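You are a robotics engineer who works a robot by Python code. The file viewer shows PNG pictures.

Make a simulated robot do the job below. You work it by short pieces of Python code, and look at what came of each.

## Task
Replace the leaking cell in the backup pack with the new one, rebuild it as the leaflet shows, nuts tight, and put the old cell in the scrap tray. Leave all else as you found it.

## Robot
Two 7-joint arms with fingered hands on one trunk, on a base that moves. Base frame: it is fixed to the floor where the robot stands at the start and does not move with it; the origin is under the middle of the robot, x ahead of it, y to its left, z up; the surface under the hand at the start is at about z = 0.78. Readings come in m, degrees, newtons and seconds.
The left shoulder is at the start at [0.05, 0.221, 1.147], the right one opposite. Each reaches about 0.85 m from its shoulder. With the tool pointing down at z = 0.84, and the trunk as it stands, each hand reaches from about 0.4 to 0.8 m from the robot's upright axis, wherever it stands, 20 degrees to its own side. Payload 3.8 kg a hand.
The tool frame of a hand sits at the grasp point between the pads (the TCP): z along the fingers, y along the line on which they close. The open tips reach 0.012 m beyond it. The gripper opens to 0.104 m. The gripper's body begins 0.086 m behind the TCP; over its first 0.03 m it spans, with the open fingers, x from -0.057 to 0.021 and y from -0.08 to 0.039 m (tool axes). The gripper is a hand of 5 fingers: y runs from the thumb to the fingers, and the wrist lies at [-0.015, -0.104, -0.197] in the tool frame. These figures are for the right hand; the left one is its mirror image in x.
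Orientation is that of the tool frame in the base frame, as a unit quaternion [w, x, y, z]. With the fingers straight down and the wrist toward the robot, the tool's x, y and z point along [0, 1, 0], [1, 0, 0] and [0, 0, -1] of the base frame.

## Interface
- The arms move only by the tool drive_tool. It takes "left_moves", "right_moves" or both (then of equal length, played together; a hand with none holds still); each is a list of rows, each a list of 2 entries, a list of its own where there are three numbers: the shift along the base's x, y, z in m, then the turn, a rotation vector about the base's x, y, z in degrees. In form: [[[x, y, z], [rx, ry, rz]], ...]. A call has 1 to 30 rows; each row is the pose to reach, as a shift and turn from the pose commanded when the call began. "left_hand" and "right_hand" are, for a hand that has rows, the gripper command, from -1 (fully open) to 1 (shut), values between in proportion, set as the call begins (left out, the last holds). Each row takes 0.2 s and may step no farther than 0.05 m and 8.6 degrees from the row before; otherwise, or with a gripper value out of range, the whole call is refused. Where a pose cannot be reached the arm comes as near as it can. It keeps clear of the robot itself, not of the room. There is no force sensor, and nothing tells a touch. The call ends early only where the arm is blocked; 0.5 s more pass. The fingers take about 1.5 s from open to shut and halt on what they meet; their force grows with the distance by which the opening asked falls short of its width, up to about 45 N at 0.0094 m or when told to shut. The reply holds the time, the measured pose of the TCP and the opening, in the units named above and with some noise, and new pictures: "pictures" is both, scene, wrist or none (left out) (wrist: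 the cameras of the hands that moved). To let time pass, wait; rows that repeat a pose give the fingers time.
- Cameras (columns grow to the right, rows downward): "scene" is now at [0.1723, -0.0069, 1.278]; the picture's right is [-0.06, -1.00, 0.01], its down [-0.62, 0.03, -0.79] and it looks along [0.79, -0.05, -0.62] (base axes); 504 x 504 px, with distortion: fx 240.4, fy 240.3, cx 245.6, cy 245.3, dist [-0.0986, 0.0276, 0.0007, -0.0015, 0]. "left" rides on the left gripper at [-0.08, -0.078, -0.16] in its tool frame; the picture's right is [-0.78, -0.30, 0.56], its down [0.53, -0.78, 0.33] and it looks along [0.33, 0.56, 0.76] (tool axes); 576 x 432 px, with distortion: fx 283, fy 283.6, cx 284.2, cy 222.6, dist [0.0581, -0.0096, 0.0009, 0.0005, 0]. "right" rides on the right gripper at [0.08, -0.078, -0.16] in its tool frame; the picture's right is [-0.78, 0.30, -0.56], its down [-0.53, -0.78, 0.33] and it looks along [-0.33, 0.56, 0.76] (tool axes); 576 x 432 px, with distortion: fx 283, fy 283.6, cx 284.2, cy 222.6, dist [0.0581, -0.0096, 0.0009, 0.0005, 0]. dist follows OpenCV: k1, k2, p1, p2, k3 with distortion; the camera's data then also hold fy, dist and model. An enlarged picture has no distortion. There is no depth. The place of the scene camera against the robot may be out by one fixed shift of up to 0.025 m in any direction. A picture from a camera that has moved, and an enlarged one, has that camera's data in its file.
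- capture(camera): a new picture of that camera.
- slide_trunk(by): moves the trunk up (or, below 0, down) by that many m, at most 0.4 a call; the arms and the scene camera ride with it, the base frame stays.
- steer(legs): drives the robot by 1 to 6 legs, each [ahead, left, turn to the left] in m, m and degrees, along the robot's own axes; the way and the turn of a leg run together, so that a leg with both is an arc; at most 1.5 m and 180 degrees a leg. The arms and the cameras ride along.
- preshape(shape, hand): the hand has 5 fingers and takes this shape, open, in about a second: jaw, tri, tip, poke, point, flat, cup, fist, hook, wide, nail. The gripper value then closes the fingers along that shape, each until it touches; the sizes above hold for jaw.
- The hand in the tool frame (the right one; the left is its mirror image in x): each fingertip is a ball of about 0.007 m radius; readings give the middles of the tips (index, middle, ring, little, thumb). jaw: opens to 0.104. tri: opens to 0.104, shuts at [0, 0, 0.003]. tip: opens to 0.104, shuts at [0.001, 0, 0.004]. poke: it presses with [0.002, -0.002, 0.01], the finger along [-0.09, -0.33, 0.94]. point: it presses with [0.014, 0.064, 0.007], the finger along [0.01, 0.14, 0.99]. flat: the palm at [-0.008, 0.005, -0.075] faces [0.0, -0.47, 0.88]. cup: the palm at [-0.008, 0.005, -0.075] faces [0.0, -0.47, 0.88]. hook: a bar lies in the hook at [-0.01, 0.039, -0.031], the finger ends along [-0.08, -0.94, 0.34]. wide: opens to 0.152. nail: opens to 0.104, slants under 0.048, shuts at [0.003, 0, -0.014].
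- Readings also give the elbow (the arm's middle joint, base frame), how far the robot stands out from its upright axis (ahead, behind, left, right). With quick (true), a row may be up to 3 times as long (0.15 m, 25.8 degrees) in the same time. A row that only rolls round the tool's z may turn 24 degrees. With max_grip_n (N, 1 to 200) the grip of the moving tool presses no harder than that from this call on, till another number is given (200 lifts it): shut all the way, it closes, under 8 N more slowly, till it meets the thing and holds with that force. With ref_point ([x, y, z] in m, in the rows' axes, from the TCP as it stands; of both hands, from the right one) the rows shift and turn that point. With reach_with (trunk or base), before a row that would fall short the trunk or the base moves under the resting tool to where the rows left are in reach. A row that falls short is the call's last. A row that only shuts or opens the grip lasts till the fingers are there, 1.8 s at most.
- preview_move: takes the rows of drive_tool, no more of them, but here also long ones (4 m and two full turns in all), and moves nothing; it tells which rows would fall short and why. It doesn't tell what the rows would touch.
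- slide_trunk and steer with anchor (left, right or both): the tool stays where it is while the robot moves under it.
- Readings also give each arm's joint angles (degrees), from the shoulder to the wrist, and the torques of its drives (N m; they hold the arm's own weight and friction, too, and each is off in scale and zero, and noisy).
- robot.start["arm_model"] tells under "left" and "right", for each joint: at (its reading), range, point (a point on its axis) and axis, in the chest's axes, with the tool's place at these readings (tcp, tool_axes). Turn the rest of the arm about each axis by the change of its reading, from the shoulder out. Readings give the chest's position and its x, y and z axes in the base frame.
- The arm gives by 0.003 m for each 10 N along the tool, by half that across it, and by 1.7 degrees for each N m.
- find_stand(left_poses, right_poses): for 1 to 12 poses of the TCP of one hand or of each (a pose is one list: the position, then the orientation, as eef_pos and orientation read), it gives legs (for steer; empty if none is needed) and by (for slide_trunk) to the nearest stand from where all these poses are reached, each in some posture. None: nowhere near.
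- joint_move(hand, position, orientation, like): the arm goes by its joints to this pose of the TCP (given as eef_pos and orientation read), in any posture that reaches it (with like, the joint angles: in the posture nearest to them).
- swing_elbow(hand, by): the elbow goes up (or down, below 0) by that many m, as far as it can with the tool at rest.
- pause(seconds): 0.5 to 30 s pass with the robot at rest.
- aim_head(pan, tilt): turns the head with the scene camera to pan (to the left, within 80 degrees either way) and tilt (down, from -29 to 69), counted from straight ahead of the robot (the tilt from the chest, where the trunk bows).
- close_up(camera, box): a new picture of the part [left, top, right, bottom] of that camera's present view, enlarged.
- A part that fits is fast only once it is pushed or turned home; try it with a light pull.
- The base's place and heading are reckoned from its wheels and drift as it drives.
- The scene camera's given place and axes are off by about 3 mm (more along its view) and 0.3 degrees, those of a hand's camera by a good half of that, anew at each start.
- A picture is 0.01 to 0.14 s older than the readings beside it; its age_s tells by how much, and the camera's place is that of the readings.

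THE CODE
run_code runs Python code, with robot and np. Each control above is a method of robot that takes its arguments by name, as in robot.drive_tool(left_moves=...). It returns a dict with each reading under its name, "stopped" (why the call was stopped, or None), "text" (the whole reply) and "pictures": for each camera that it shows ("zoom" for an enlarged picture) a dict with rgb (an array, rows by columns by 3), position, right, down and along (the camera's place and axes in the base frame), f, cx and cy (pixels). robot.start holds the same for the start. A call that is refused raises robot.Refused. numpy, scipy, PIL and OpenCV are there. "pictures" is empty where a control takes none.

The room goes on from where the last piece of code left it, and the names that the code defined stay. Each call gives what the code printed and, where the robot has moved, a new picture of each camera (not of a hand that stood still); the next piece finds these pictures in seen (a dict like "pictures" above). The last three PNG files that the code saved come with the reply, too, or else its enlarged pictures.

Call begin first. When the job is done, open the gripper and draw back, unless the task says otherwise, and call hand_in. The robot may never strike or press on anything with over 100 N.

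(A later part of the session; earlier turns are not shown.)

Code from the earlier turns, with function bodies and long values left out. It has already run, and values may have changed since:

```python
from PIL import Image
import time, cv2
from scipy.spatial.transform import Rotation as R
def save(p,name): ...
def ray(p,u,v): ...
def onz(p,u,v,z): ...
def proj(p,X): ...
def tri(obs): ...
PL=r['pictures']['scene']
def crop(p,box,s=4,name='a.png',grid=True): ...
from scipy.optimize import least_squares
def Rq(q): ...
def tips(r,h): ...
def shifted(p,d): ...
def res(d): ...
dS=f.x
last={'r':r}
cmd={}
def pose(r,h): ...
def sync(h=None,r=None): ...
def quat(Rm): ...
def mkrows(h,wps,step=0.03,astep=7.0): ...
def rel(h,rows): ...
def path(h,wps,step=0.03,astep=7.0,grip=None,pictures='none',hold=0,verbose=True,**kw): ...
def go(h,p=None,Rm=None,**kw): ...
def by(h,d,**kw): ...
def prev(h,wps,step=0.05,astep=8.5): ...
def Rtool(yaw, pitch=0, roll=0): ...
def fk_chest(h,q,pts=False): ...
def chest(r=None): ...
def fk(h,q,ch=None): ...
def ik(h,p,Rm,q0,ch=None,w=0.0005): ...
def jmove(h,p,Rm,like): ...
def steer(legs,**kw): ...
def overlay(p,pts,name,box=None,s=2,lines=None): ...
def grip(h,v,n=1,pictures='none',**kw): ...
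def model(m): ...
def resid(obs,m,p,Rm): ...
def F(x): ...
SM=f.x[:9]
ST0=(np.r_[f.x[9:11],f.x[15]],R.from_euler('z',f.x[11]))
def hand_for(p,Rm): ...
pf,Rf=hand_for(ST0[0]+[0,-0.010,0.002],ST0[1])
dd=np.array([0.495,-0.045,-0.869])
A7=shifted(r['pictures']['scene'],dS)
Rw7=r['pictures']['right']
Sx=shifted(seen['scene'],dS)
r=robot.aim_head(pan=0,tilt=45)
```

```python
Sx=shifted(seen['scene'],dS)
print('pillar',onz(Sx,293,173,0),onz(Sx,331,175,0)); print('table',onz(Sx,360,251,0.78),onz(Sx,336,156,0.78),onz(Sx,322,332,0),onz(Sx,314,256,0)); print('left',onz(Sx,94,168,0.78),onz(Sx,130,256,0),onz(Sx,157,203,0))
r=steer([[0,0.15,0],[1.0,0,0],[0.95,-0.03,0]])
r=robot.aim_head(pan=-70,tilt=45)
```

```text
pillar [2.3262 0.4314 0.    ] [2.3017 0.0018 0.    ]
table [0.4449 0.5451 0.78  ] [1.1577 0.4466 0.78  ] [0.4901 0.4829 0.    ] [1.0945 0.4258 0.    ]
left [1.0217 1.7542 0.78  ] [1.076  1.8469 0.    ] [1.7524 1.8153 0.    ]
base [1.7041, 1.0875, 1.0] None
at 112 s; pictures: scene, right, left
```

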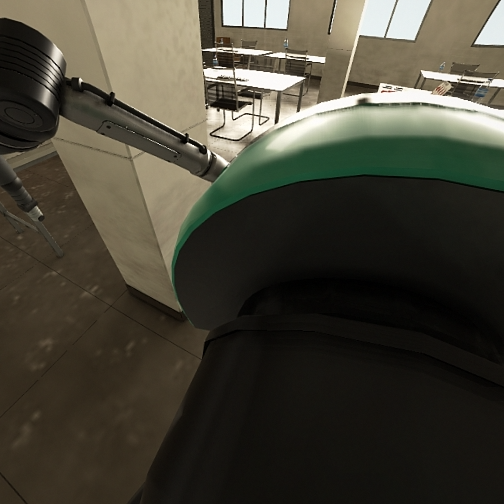

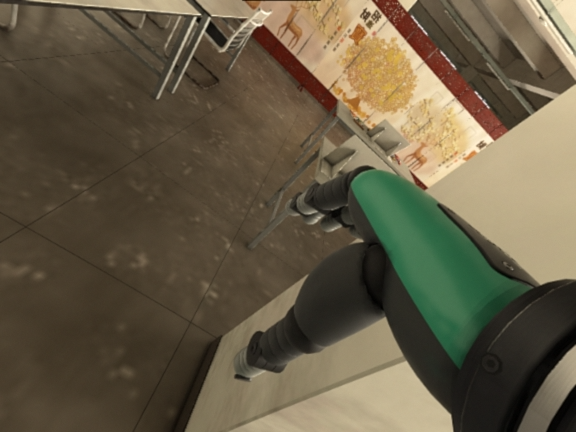

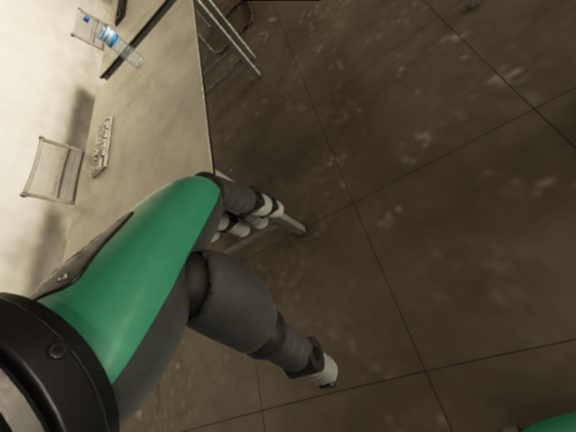

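```python
r=robot.aim_head(pan=0,tilt=35)
r=steer([[0,0,-90],[0,0,-91]])
r=steer([[0.03,0.6,0],[0.03,0.6,-5]])
print(r['text'])
```

```text
base [1.7078, 1.0888, -177.7] None
base [1.6679, -0.1213, 177.4] None
clock: 128.8
left_eef_pos: [1.1946, -0.2607, 1.161]
left_orientation: [0.0, -0.691, 0.723, -0.001]
left_width: 0.1036
left_shape: jaw
left_fingertips: [[-0.0059, 0.0581, 0.0029], [0.0113, 0.0585, 0.0037], [0.0279, 0.0601, 0.0003], [0.0423, 0.0569, -0.0186], [-0.0008, -0.059, 0.0021]]
left_joint angles: [47.3, 27.6, -23.1, 120.9, 31.9, -114.5, 36.0]
left_joint torques: [13.9, 1.52, 4.47, 2.6, -0.5, 0.56, 0.1]
left_elbow: [1.4277, -0.454, 1.1119]
right_eef_pos: [1.2042, 0.1522, 1.1988]
right_orientation: [-0.122, -0.679, 0.713, 0.126]
right_width: 0.0983
right_shape: jaw
right_fingertips: [[0.0065, 0.0555, 0.0045], [-0.0114, 0.0591, 0.0041], [-0.0271, 0.0603, 0.0006], [-0.0434, 0.0562, -0.0194], [0.0006, -0.0584, 0.0013]]
right_joint angles: [34.2, 56.1, -11.0, 132.8, 41.2, -86.6, 40.3]
right_joint torques: [10.69, 7.29, 7.87, 1.01, -0.85, 0.66, -0.01]
right_elbow: [1.5557, 0.345, 1.1494]
trunk travel left (down, up): [-0.35, 0.106]
robot x, y, heading: [1.6679, -0.1213, 177.4]
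stands out: [0.545, 0.344, 0.417, 0.541]
chest position: [1.6915, -0.1199, 1.2791]
chest axes: [[-0.9986, 0.0428, -0.0311], [-0.0428, -0.9991, 0.0009], [-0.031, 0.0022, 0.9995]]
head pan, tilt: [0.1, 34.9]
at 129 s; pictures: scene, right, left
```

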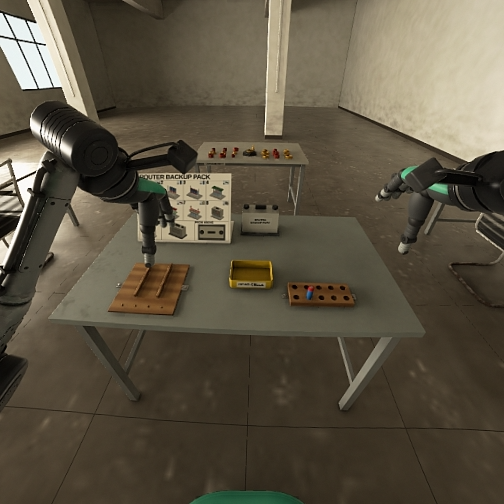

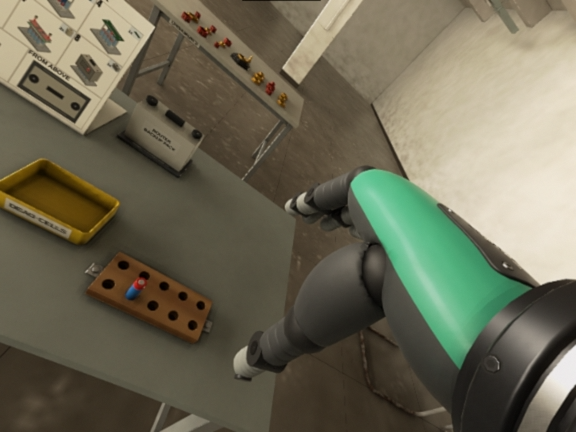

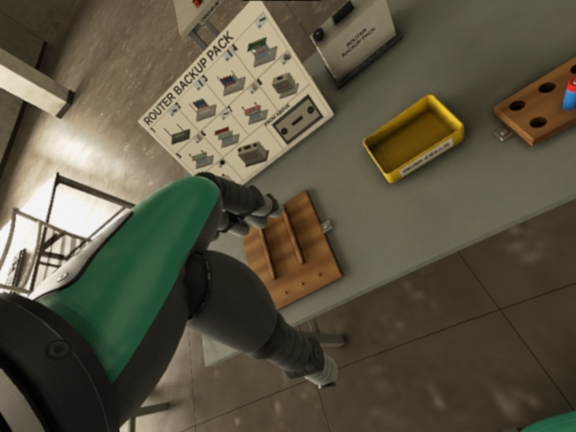

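```python
r=steer([[0.17,0,-2.5]])
print(prev('left',[(np.array([0.9,-0.42,1.08]),Rtool(165,15))]))
r=path('left',[(np.array([0.9,-0.42,1.08]),Rtool(165,15))],pictures='wrist')
Lf=r['pictures']['left']
```

```text
base [1.5032, -0.1098, 175.1] None
every row is in reach
left fingertips at the last pose, as now bent (base frame): [[0.846, -0.399, 1.093], [0.84, -0.415, 1.092], [0.836, -0.432, 1.096], [0.84, -0.448, 1.114], [0.954, -0.434, 1.064]]
left at [ 0.899  -0.4209  1.0801] err mm [-1.  -0.9  0.1] deg [ 0.3 -0.   0.3] w 0.1036
at 133 s; pictures: scene, right, left
```

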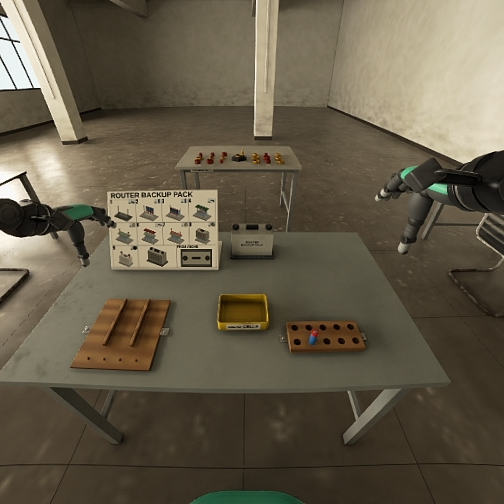

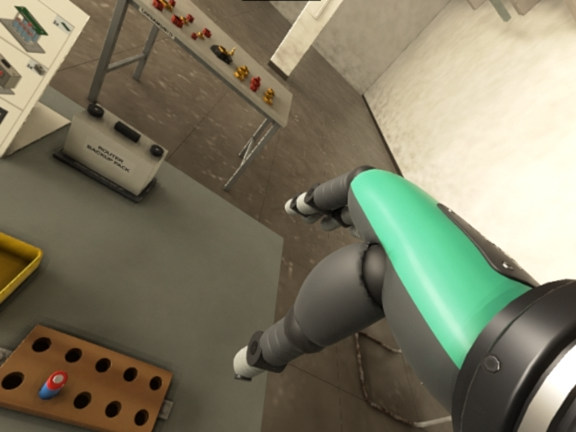

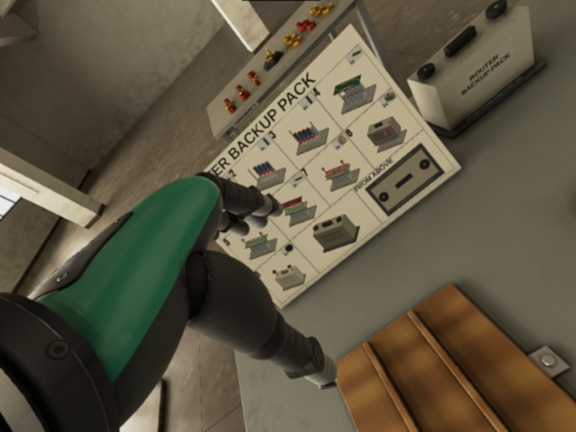

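```python
r=path('left',[(np.array([0.88,-0.47,1.02]),Rtool(195,15))],pictures='wrist')
Lf=r['pictures']['left']; print(r['left_joint angles'])
```

```text
left at [ 0.8797 -0.4707  1.0199] err mm [-0.3 -0.7 -0.1] deg [ 0.4 -0.1  0. ] w 0.1036
[23.3, 38.4, -4.8, 96.4, 17.7, -66.9, 28.3]
at 135 s; pictures: scene, left
```

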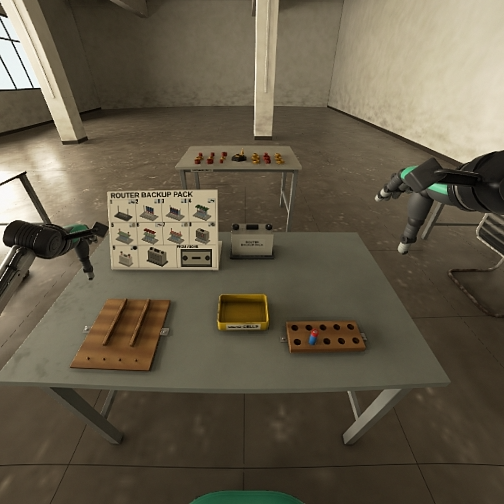

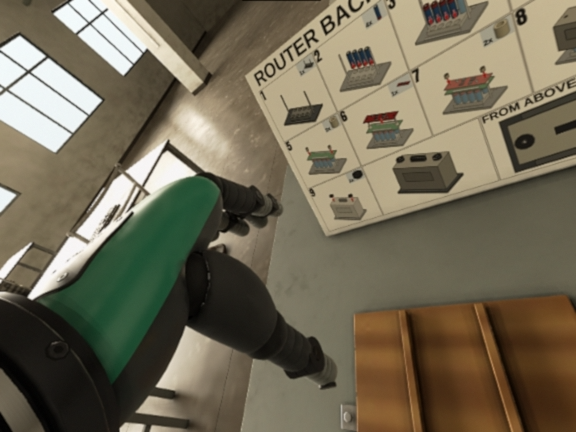

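```python
def scn(p,r=None):
    r=r or last['r']; return shifted(p,R.from_euler('z',r['robot x, y, heading'][2],degrees=True).apply(dS))
Sx=scn(seen['scene'])
Wl,Hl=0.4285,0.308
C=dict(TL=[0,0,0],TR=[Wl,0,0],BL=[0,Hl,0],BR=[Wl,Hl,0])
ob=[(Lf,'TL',246.5,74),(Lf,'BL',326,237),(Sx,'TL',107.5,190.5),(Sx,'TR',217.5,190),(Sx,'BL',110,269.5),(Sx,'BR',219,269.5)]
R0=R.from_matrix(np.array([[0,1,0],[0.5,0,-0.866],[-0.866,0,-0.5]]).T)
g=least_squares(lambda x:np.concatenate([proj(c,x[:3]+(R.from_rotvec(x[3:])*R0).apply(C[k]))[0]-[u,v] for c,k,u,v in ob]),[0.48,-0.54,1.04,0,0,0]); print(g.x,np.round(g.fun,1))
LP,LR=g.x[:3],R.from_rotvec(g.x[3:])*R0
def zoom(cam,Xs,margin=0.05):
    p=robot.capture(camera=cam)['pictures'][cam]
    if cam=='scene': p=scn(p)
    uv=proj(p,np.array(Xs)); lo=uv.min(0);hi=uv.max(0); c=(lo+hi)/2; H,W=p['rgb'].shape[:2]
    s=max((hi-lo)[0]/W,(hi-lo)[1]/H)*(1+2*margin); s=min(1,max(s,1/6.5))
    w,h=s*W,s*H; x0=np.clip(c[0]-w/2,0,W-w); y0=np.clip(c[1]-h/2,0,H-h)
    z=robot.close_up(camera=cam,box=[int(x0),int(y0),int(x0+w),int(y0+h)])['pictures']['zoom']
    return scn(z) if cam=='scene' else z
def rectify(p,o,ex,ey,w,h,res):
    xs,ys=np.meshgrid(np.arange(int(w/res))*res,np.arange(int(h/res))*res)
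    X=o+xs.reshape(-1,1)*ex+ys.reshape(-1,1)*ey
    uv=proj(p,X).astype(np.float32).reshape(*xs.shape,2)
    return cv2.remap(p['rgb'],uv[...,0],uv[...,1],cv2.INTER_CUBIC)
def panel(cam,x0,y0,w,h,res=0.0002):
    ex,ey=LR.apply([1,0,0]),LR.apply([0,1,0]); o=LP+x0*ex+y0*ey
    z=zoom(cam,[o,o+w*ex,o+h*ey,o+w*ex+h*ey]); return rectify(z,o,ex,ey,w,h,res)
ims=[panel('left',0.0+0.103*i,0.03+0.09*j,0.12,0.1,0.0002) for j in range(2) for i in range(2)]
Image.fromarray(np.vstack([np.hstack(ims[:2]),np.hstack(ims[2:])])).save('a.png')
ims=[panel('left',0.0+0.12*i,0.205,0.14,0.1,0.0002) for i in range(2)]
Image.fromarray(np.hstack(ims)).save('b.png')
```

```text
[ 0.4909 -0.5631  1.0403 -0.04   -0.0653  0.0102] [ 2.2 -2.2  2.2 -1.2 -4.3  1.3 -2.   0.1 -3.6  2.4 -1.8 -0.5]
at 135 s; pictures: a.png, b.png
```

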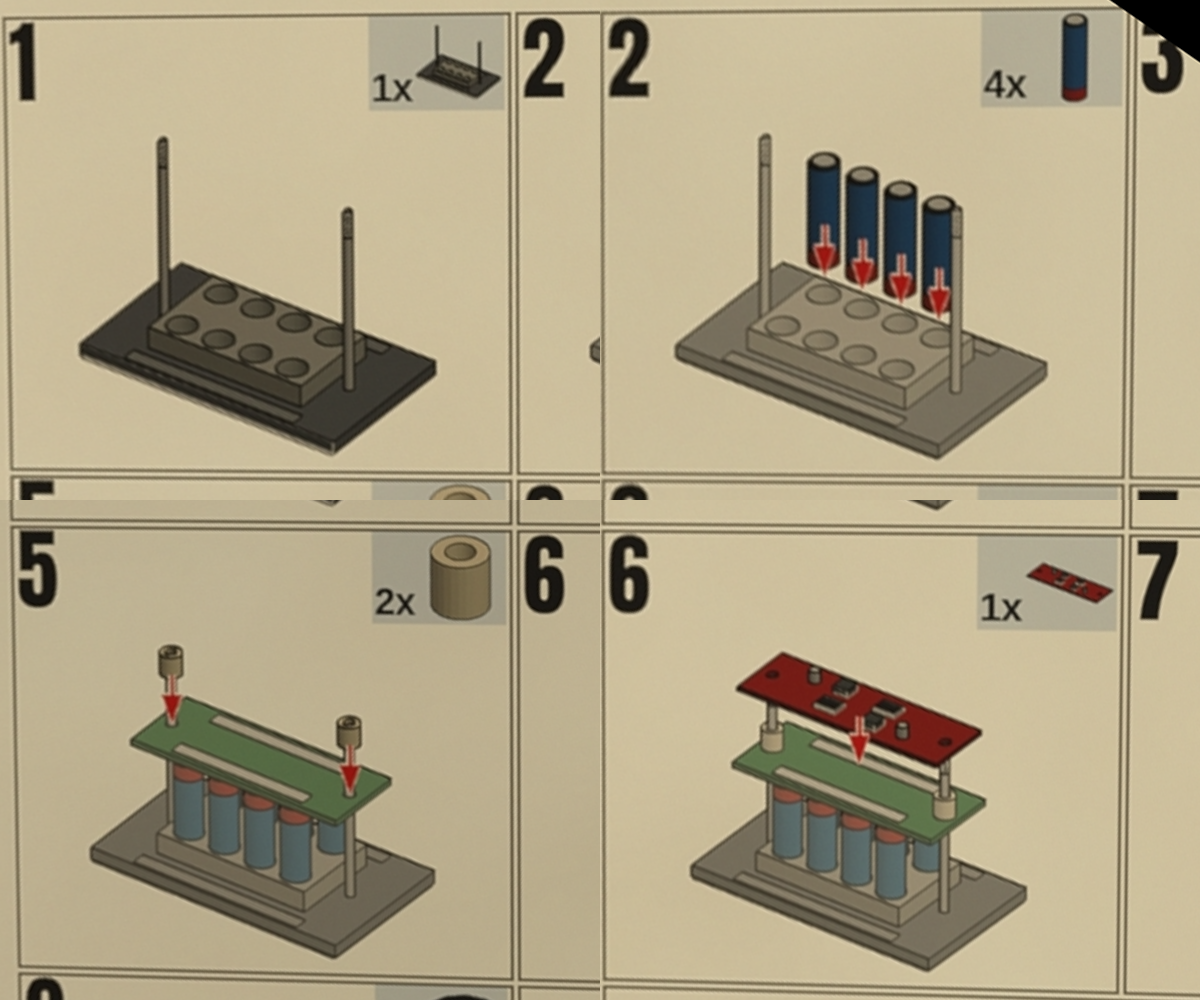

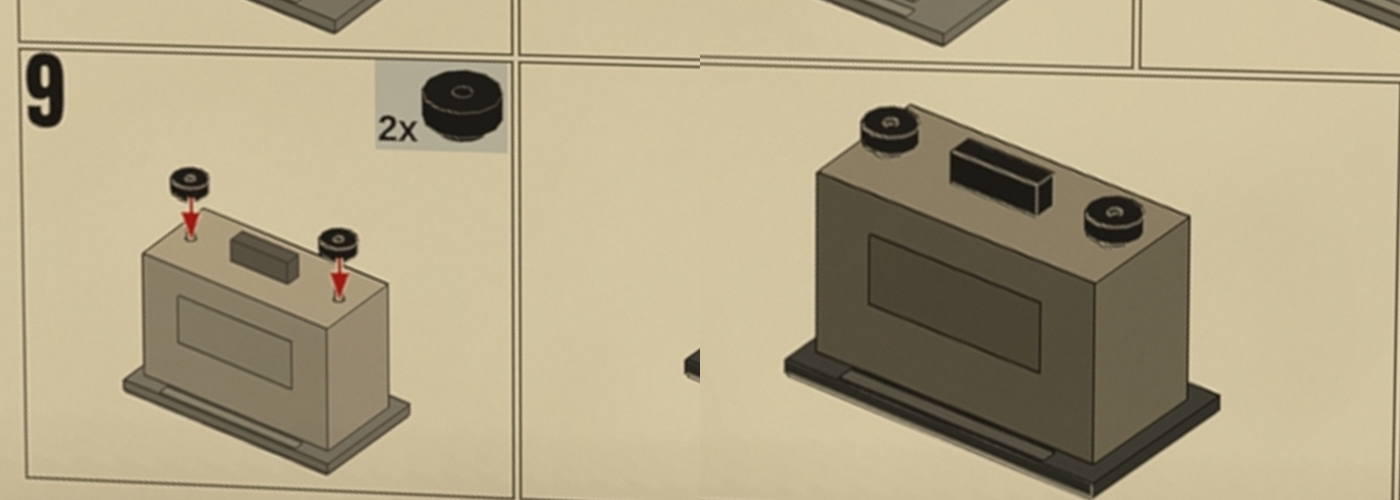

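```python
r=path('left',[(np.array([0.86,-0.30,1.04]),Rtool(185,25))],pictures='wrist')
Lf2=r['pictures']['left']
ims=[panel('left',0.206+0.103*i,0.03+0.09*j,0.12,0.1,0.0002) for j in range(2) for i in range(2)]
Image.fromarray(np.vstack([np.hstack(ims[:2]),np.hstack(ims[2:])])).save('a.png')
Image.fromarray(panel('left',0.25,0.2,0.18,0.11,0.0002)).save('b.png')
```

```text
left at [ 0.8576 -0.2972  1.039 ] err mm [-2.4  2.8 -1. ] deg [ 0.2  0.  -0.2] w 0.1036
at 136 s; pictures: scene, left, a.png, b.png
```

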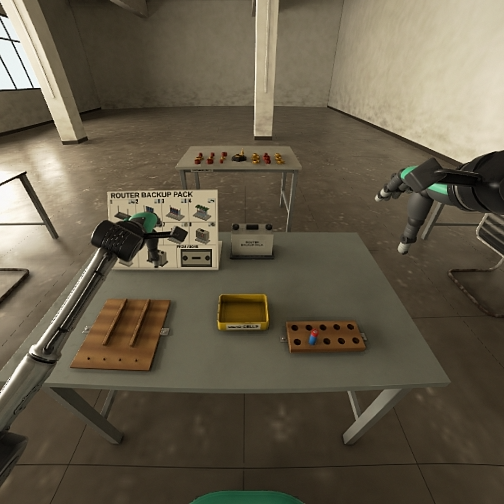

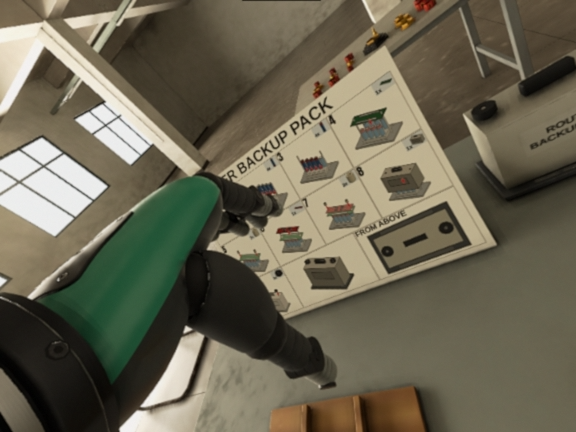

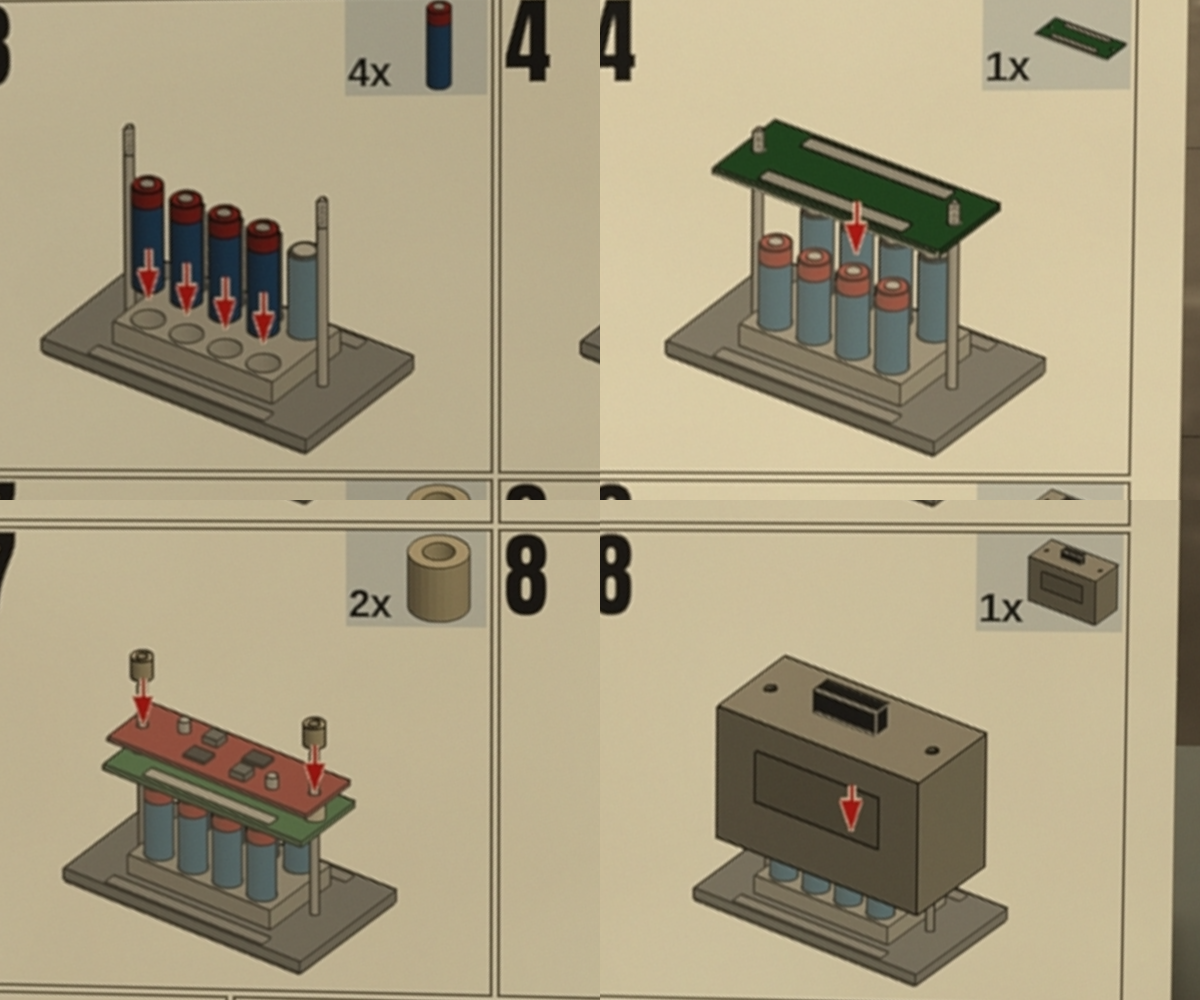

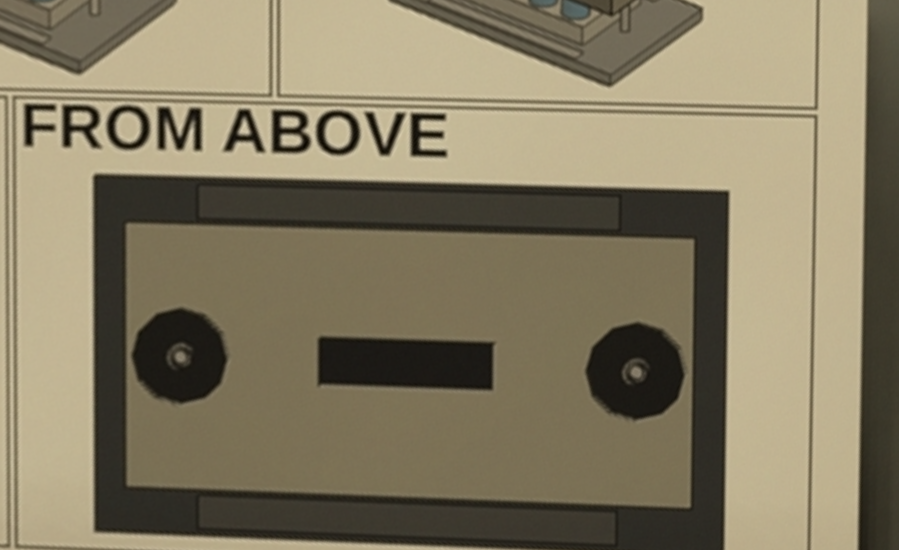

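```python
def B(a,l,z,r=None):
    r=r or last['r']; x,y,h=r['robot x, y, heading']; return np.array([x,y,0])+R.from_euler('z',h,degrees=True).apply([a,l,z])
def toB(p,r=None):
    r=r or last['r']; x,y,h=r['robot x, y, heading']; return R.from_euler('z',-h,degrees=True).apply(np.array(p)-[x,y,0])
H=last['r']['robot x, y, heading'][2]
wp=[(B(0.5,0.3,1.1),Rtool(H-10,10)),(B(0.4,0.25,1.05),Rtool(H-95,5))]
print(prev('left',wp))
r=robot.aim_head(pan=0,tilt=60); last['r']=r
print(r['chest position'],toB(r['chest position']))
```

```text
every row is in reach
left fingertips at the last pose, as now bent (base frame): [[1.098, -0.268, 1.053], [1.082, -0.264, 1.052], [1.065, -0.261, 1.056], [1.05, -0.263, 1.075], [1.073, -0.382, 1.044]]
[1.5208, -0.1117, 1.2786] [-0.0176  0.0004  1.2786]
at 138 s; pictures: scene
```

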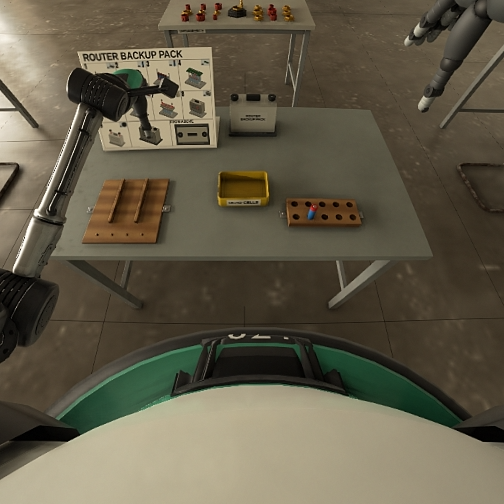

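```python
r=robot.aim_head(pan=0,tilt=40); last['r']=r
wp=[(B(0.5,0.3,1.1),Rtool(H-10,10)),(B(0.38,0.25,1.05),Rtool(H-110,5))]
print(prev('left',wp))
r=path('left',wp,pictures='both'); print(r['left_joint angles'])
Lb=r['pictures']['left']
pts=[B(a,0,z) for a in (0,0.1,0.2,0.3,0.4) for z in (0.2,0.4,0.6,0.78)]
overlay(Lb,pts,'a.png',lines=[(i*4,i*4+3) for i in range(5)]+[(j,16+j) for j in range(4)])
```

```text
every row is in reach
left fingertips at the last pose, as now bent (base frame): [[1.132, -0.276, 1.053], [1.117, -0.268, 1.052], [1.102, -0.26, 1.056], [1.087, -0.258, 1.075], [1.078, -0.379, 1.044]]
left at [ 1.103  -0.3255  1.0516] err mm [-0.3  0.9  1.6] deg [-0.2 -0.1 -0.2] w 0.1036
[32.8, 54.1, -19.9, 101.6, 105.3, -103.7, -74.6]
at 143 s; pictures: scene, left, a.png
```

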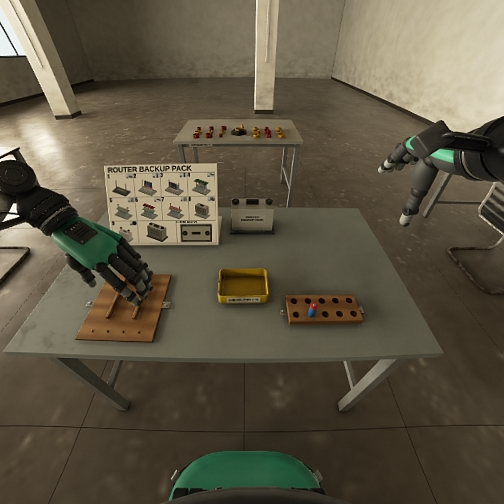

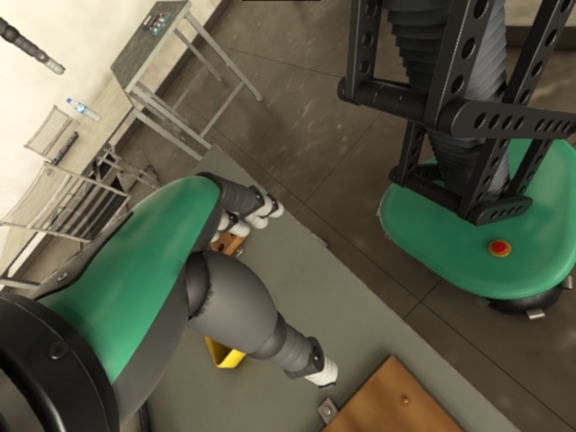

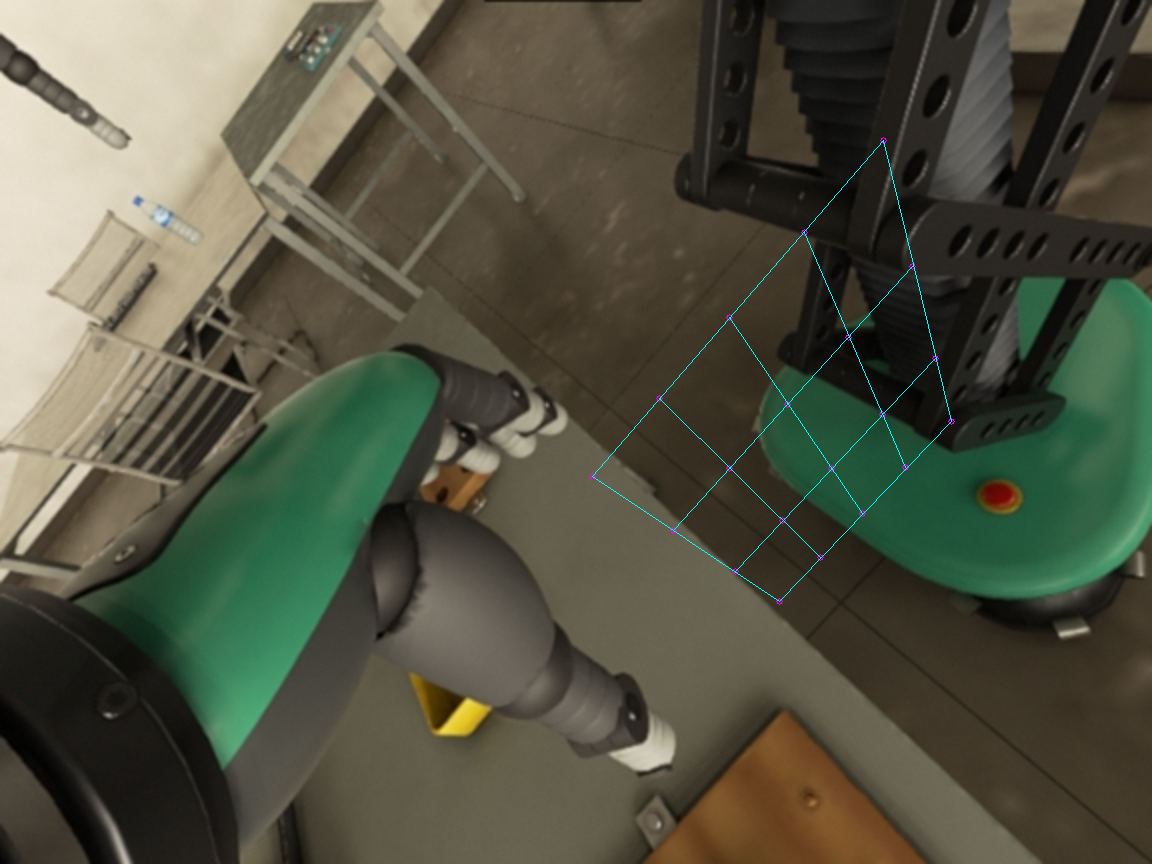

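```python
r=path('left',[(B(0.48,0.25,1.16),Rtool(H,12))])
r=path('right',[(B(0.66,-0.16,1.02),Rtool(H-10,15))],pictures='both'); print(r['right_joint angles'])
Rf1=r['pictures']['right']
```

```text
left at [ 1.0023 -0.3167  1.1613] err mm [-1.4  1.2  1.3] deg [0.2 0.2 0.2] w 0.1036
right at [0.86   0.1063 1.0199] err mm [ 0.6  0.3 -0.1] deg [ 0.3  0.1 -0. ] w 0.0983
[47.6, 23.1, -40.5, 84.5, 7.9, -70.4, 46.5]
at 149 s; pictures: scene, right, left
```

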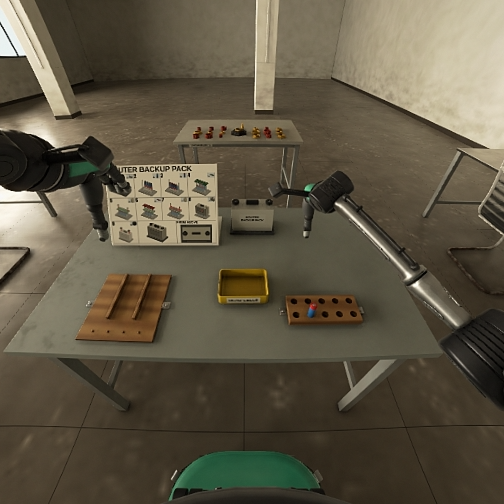

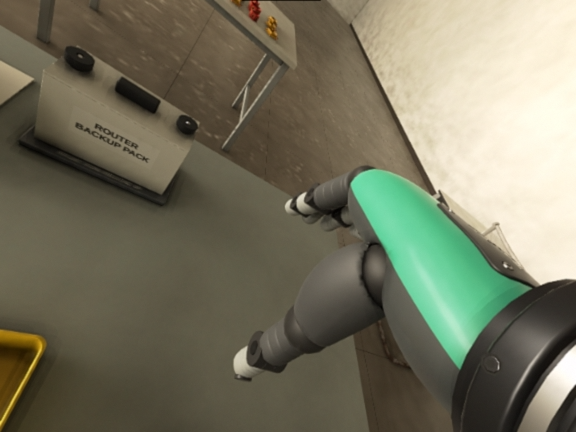

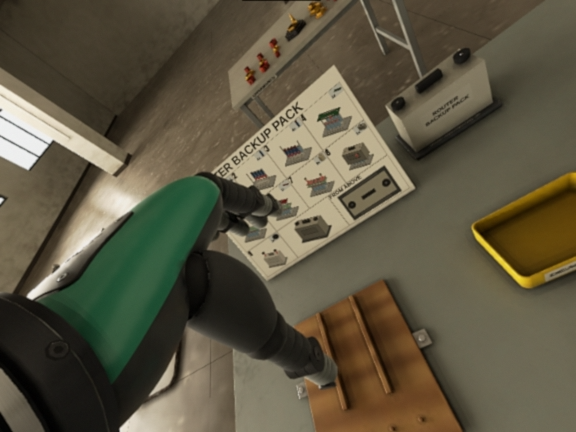

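```python
z=robot.close_up(camera='right',box=[0,30,240,210])['pictures']['zoom']; save(z,'a.png')
z=robot.close_up(camera='scene',box=[275,265,370,360])['pictures']['zoom']; z2=robot.close_up(camera='scene',box=[205,245,289,329])['pictures']['zoom']
Image.fromarray(np.hstack([z['rgb'],z2['rgb']])).save('b.png')
z3=robot.close_up(camera='scene',box=[65,250,180,365])['pictures']['zoom']; save(z3,'c.png')
```

```text
at 149 s; pictures: a.png, b.png, c.png
```

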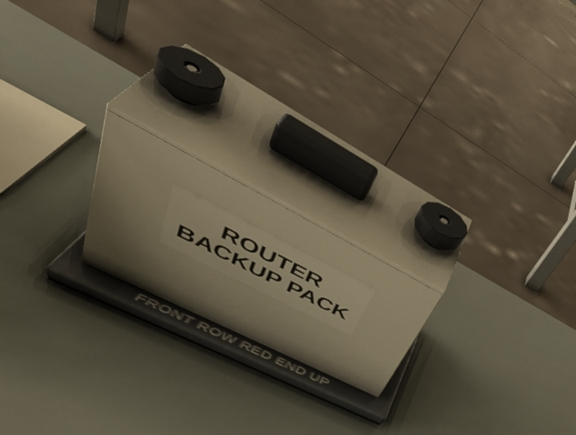

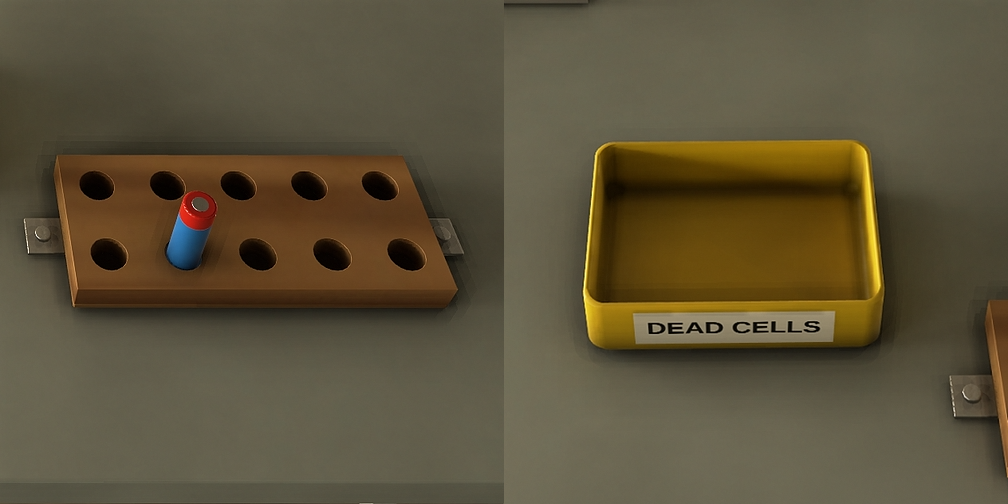

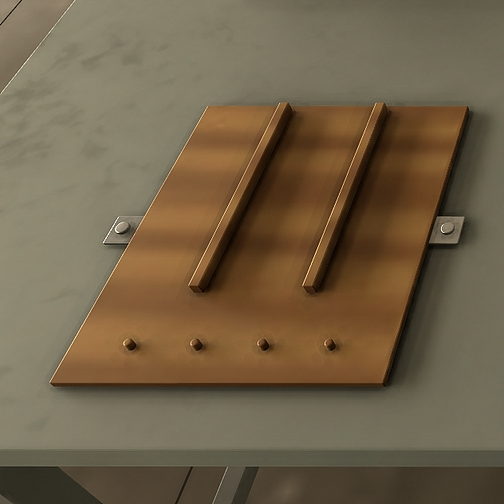

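```python
Sx=scn(seen['scene'])
print('rear table',[onz(Sx,u,v,0.78) for u,v in [(173,142),(302,141)]],onz(Sx,287,213,0))
print('own table',[onz(Sx,u,v,0.78) for u,v in [(3,350),(443,353),(359,209)]])
print('cell',onz(z if False else scn(z),199,205,0.845),'tray',onz(Sx,243,287,0.79))
r=path('right',[(B(0.6,-0.2,1.18),Rtool(H,15)),(B(0.48,-0.25,1.18),Rtool(H,15))])
print(r['stands out'],r['left_elbow'],r['right_elbow'])
r=steer([[-0.17,-0.02,4.0],[0,-0.6,0],[0,-0.58,0]])
```

```text
rear table [array([-0.5578, -0.496 ,  0.78  ]), array([-0.4946,  0.5061,  0.78  ])] [-0.6416  0.503   0.    ]
own table [array([ 1.0578, -0.7292,  0.78  ]), array([1.1622, 0.4615, 0.78  ]), array([0.4719, 0.5259, 0.78  ])]
cell [1.0155 0.1257 0.845 ] tray [ 0.8936 -0.0594  0.79  ]
right at [1.0463 0.1813 1.1799] err mm [-0.1  1.  -0.1] deg [-0.1  0.   0.1] w 0.0983
[0.549, 0.354, 0.547, 0.531] [1.3271, -0.5645, 1.1694] [1.3992, 0.3518, 1.1419]
base [1.6836, 1.0941, 179.4] None
at 161 s; pictures: scene, right, left
```

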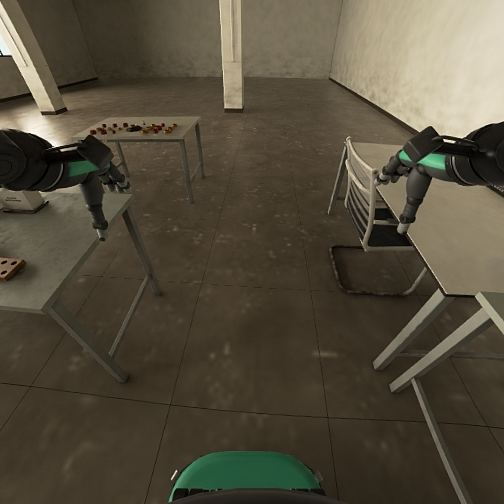

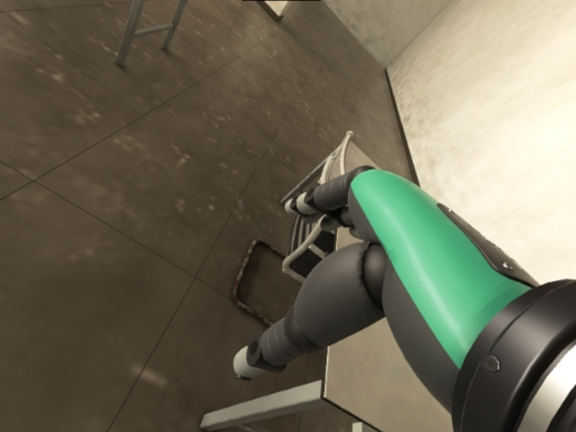

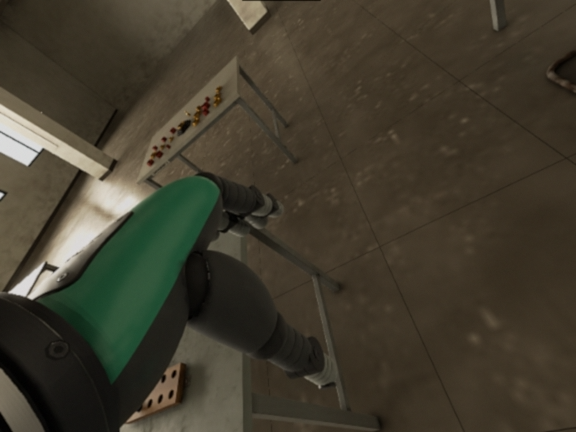

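```python
Sx=scn(seen['scene'])
print('rear',onz(Sx,191,201,0),onz(Sx,186,138,0.78),'own',onz(Sx,131,194,0.78),onz(Sx,44,309,0.78),'chair',onz(Sx,329,248,0),onz(Sx,340,291,0))
r=steer([[0.85,0.0,0.6],[0.85,0.01,0]])
r=steer([[0,0,90],[0,0,87]])
r=robot.aim_head(pan=-40,tilt=35); last['r']=r
```

```text
rear [-0.7387  0.5284  0.    ] [-0.4238  0.6497  0.78  ] own [0.4615 0.5218 0.78  ] [1.155  0.4829 0.78  ] chair [0.0407 1.8467 0.    ] [0.5035 1.8047 0.    ]
base [-0.0169, 1.1014, 179.6] None
base [-0.014, 1.1013, -4.5] None
at 184 s; pictures: scene, right, left
```

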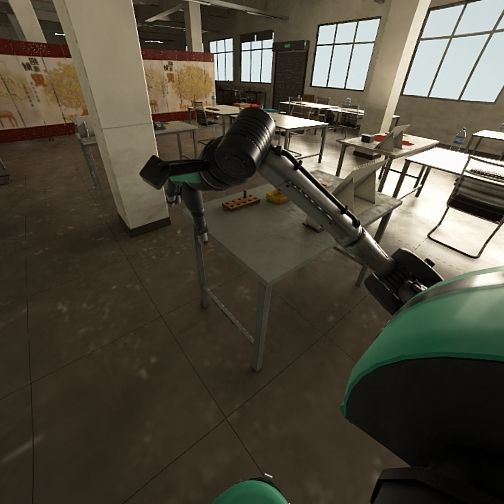

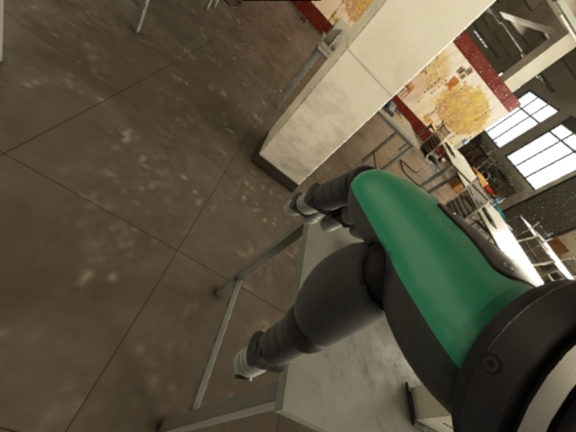

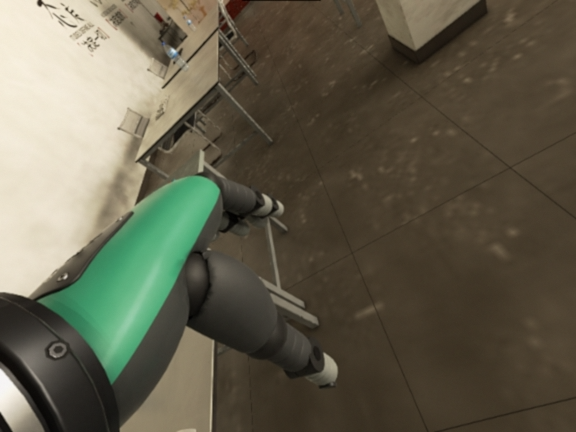

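```python
print(last['r']['left_eef_pos'],last['r']['right_eef_pos'],last['r']['right_elbow'],last['r']['left_elbow'])
r=robot.aim_head(pan=0,tilt=40); last['r']=r
r=steer([[0.03,-0.55,0],[0.02,-0.55,0]])
```

```text
[0.4786, 1.3124, 1.1599] [0.4384, 0.8148, 1.1804] [0.0892, 0.6433, 1.1423] [0.1534, 1.5584, 1.169]
base [-0.051, 0.0028, -4.3] None
at 192 s; pictures: scene, right, left
```

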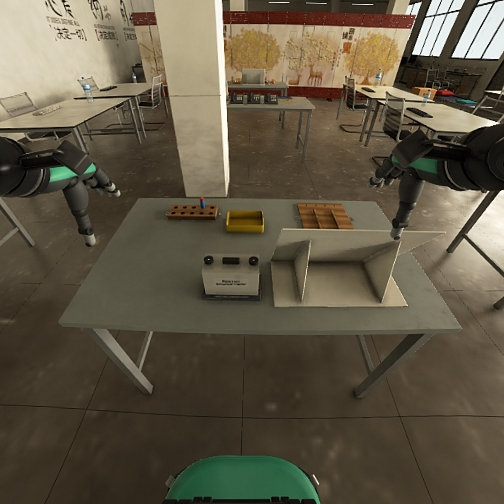

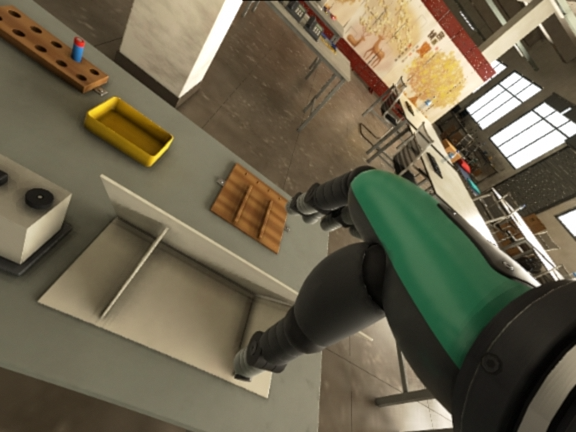

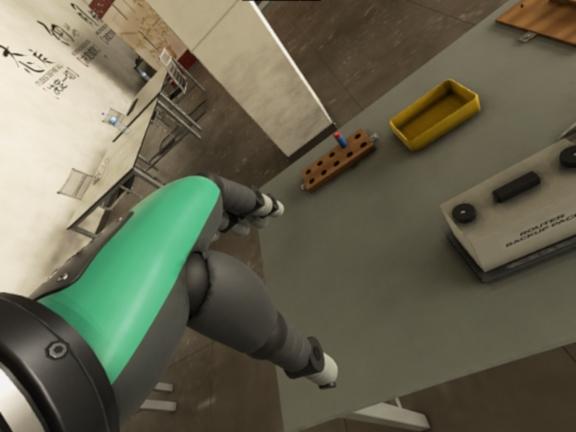

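```python
Sx=scn(seen['scene']); Rw=seen['right']; Lw=seen['left']
ob=[(Sx,'backL',273.5,305.5),(Sx,'frontL',271,262),(Sx,'backR',409,305.5),(Sx,'topL',280.5,229.5),(Sx,'topR',446,232.5),(Rw,'backL',37.5,301),(Rw,'topL',101,176),(Rw,'backR',268,398.5),(Rw,'ribLt',168,226),(Rw,'ribLb',102,319)]
g=least_squares(lambda x:resid(ob,SM,x[:3],R.from_euler('z',x[3])),[.47,-.12,.78,0]); print(g.x,np.degrees(g.x[3]),np.round(g.fun,1))
ST1=(g.x[:3],R.from_euler('z',g.x[3]))
print('table',[onz(Sx,u,v,0.78) for u,v in [(59,321),(462,326),(139,198)]])
print('nutL',tri([(Sx,209.3,258.7),(Lw,463.5,212)]),'nutR',tri([(Sx,254,258.7),(Rw,40,197)]))
print('cell',tri([(Lw,337,133),(Rw,80,39.5)]), 'parts',[onz(Sx,u,v,0.785) for u,v in [(300,228),(353,228)]])
ch0=(np.array([-0.0176,0,1.279]),R.from_euler('y',1.8,degrees=True).as_matrix())
def scan(h,p,ch,q0):
    out={}
    qs,e,ea,P=ik(h,p,Rtool(0),q0,ch)
    for sg in (1,-1):
        q=qs;y=0
        while abs(y)<180:
            q2,e,ea,P=ik(h,p,Rtool(y+sg*15),q,ch)
            if e>0.001 or ea>0.5 or np.abs(q2-q).max()>45: break
            q=q2;y+=sg*15
        out[sg]=(y,np.round(q))
    return out[-1],out[1]
t=time.time()
for a in (0.42,0.5,0.58):
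    for l in (-0.07,0.07,0.2):
        print(a,l,scan('left',np.array([a,l,0.905]),ch0,np.array([30,35,-15,100,30,-70,30.])))
print(time.time()-t)
```

```text
[ 0.4897 -0.1363  0.7708 -0.0983] -5.632026422815284 [ 0.   0.1 -1.1 -1.5 -1.7 -0.4  0.6 -1.6 -0.6 -1.6 -0.   0.6  0.3 -0.5 -0.9  1.   0.   2.7 -0.  -0.6]
table [array([0.4723, 0.5053, 0.78  ]), array([ 0.3536, -0.6837,  0.78  ]), array([1.1635, 0.4341, 0.78  ])]
nutL (array([0.5798, 0.0503, 0.8966]), [0.0024119934233742474, 0.002411993423374333]) nutR (array([ 0.563 , -0.0801,  0.9066]), [0.0008771438616713409, 0.0008771438616713938])
cell (array([1.0172, 0.1021, 0.8495]), [0.0024231871351764883, 0.0024231871351766067]) parts [array([ 0.8461, -0.3076,  0.785 ]), array([ 0.8295, -0.5361,  0.785 ])]
0.42 -0.07 ((-180, array([  73.,  -14.,  -90.,   30.,  103., -103., -134.])), (105, array([  76.,  -19., -104.,   44.,   80., -110.,  171.])))
0.42 0.07 ((-180, array([  77.,   16.,  -98.,   64.,  110.,  -98., -132.])), (75, array([  13.,  -15.,  -29.,   94.,  -48., -115.,   88.])))
0.42 0.2 ((-180, array([  79.,   35., -100.,   73.,  108.,  -99., -142.])), (105, array([  88.,   31., -114.,   95.,   78., -101.,  171.])))
0.5 -0.07 ((-120, array([ 68.,  -2., -72.,  36.,  99., -79., -90.])), (75, array([  71.,  -21.,  -92.,   34.,   48., -103.,  133.])))
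0.5 0.07 ((-165, array([  74.,   -7.,  -78.,   12.,   92., -106., -146.])), (135, array([  75.,   -8.,  -93.,   28.,   77., -111.,  172.])))
0.5 0.2 ((-180, array([  77.,   15.,  -96.,   35.,  103., -107., -159.])), (135, array([  73.,   18.,  -89.,   54.,   73., -113.,  172.])))
0.58 -0.07 ((-75, array([ 66.,   2., -68.,  40.,  85., -56., -50.])), (45, array([ 70., -21., -84.,  27.,  31., -83., 101.])))
0.58 0.07 ((-90, array([ 64.,  15., -60.,  41.,  92., -72., -77.])), (75, array([ 74.,  -2., -92.,  43.,  47., -96., 123.])))
0.58 0.2 ((-90, array([ 63.,  25., -56.,  38.,  95., -79., -89.])), (105, array([  76.,    6.,  -94.,   34.,   60., -100.,  136.])))
26.85655450820923
at 192 s; pictures: none, as the robot has not moved
```

```python
oldS=(ST0[0]+[0,-0.010,0],ST0[1]); oldH=(np.array([0.5150,-0.3449,1.0048]),Rf)
def stand_hand(S):
    Rd=S[1]*oldS[1].inv(); p=S[0]+Rd.apply(oldH[0]-oldS[0]); p[2]=oldH[0][2]; return p,Rd*oldH[1]
gp,gR=stand_hand(ST1); print(gp)
dd=ST1[1].apply([0.495,0,-0.869])
TH=-5.6; Rt=R.from_euler('z',TH,degrees=True)
sh=Rt.apply([0.11,-0.085,0])
print(prev('right',[(gp-0.09*dd,gR),(gp,gR),(gp+sh+[0,0,0.02],gR)]))
r=path('right',[(gp-0.12*dd,gR),(gp-0.07*dd,gR)],step=0.015,pictures='both')
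pts=[ST1[0]+ST1[1].apply([0.0425,-t,0.2668+0.006]) for t in np.linspace(0,0.4285,9)]
overlay(r['pictures']['right'],pts,'a.png')
```

```text
[ 0.5275 -0.3632  1.0048]
every row is in reach
right fingertips at the last pose, as now bent (base frame): [[0.674, -0.449, 1.056], [0.677, -0.466, 1.058], [0.676, -0.482, 1.062], [0.662, -0.498, 1.075], [0.584, -0.462, 0.985]]
right at [ 0.4936 -0.3598  1.0642] err mm [ 0.6 -0.  -1.4] deg [0.2 0.2 0.1] w 0.0983
at 195 s; pictures: scene, right, a.png
```

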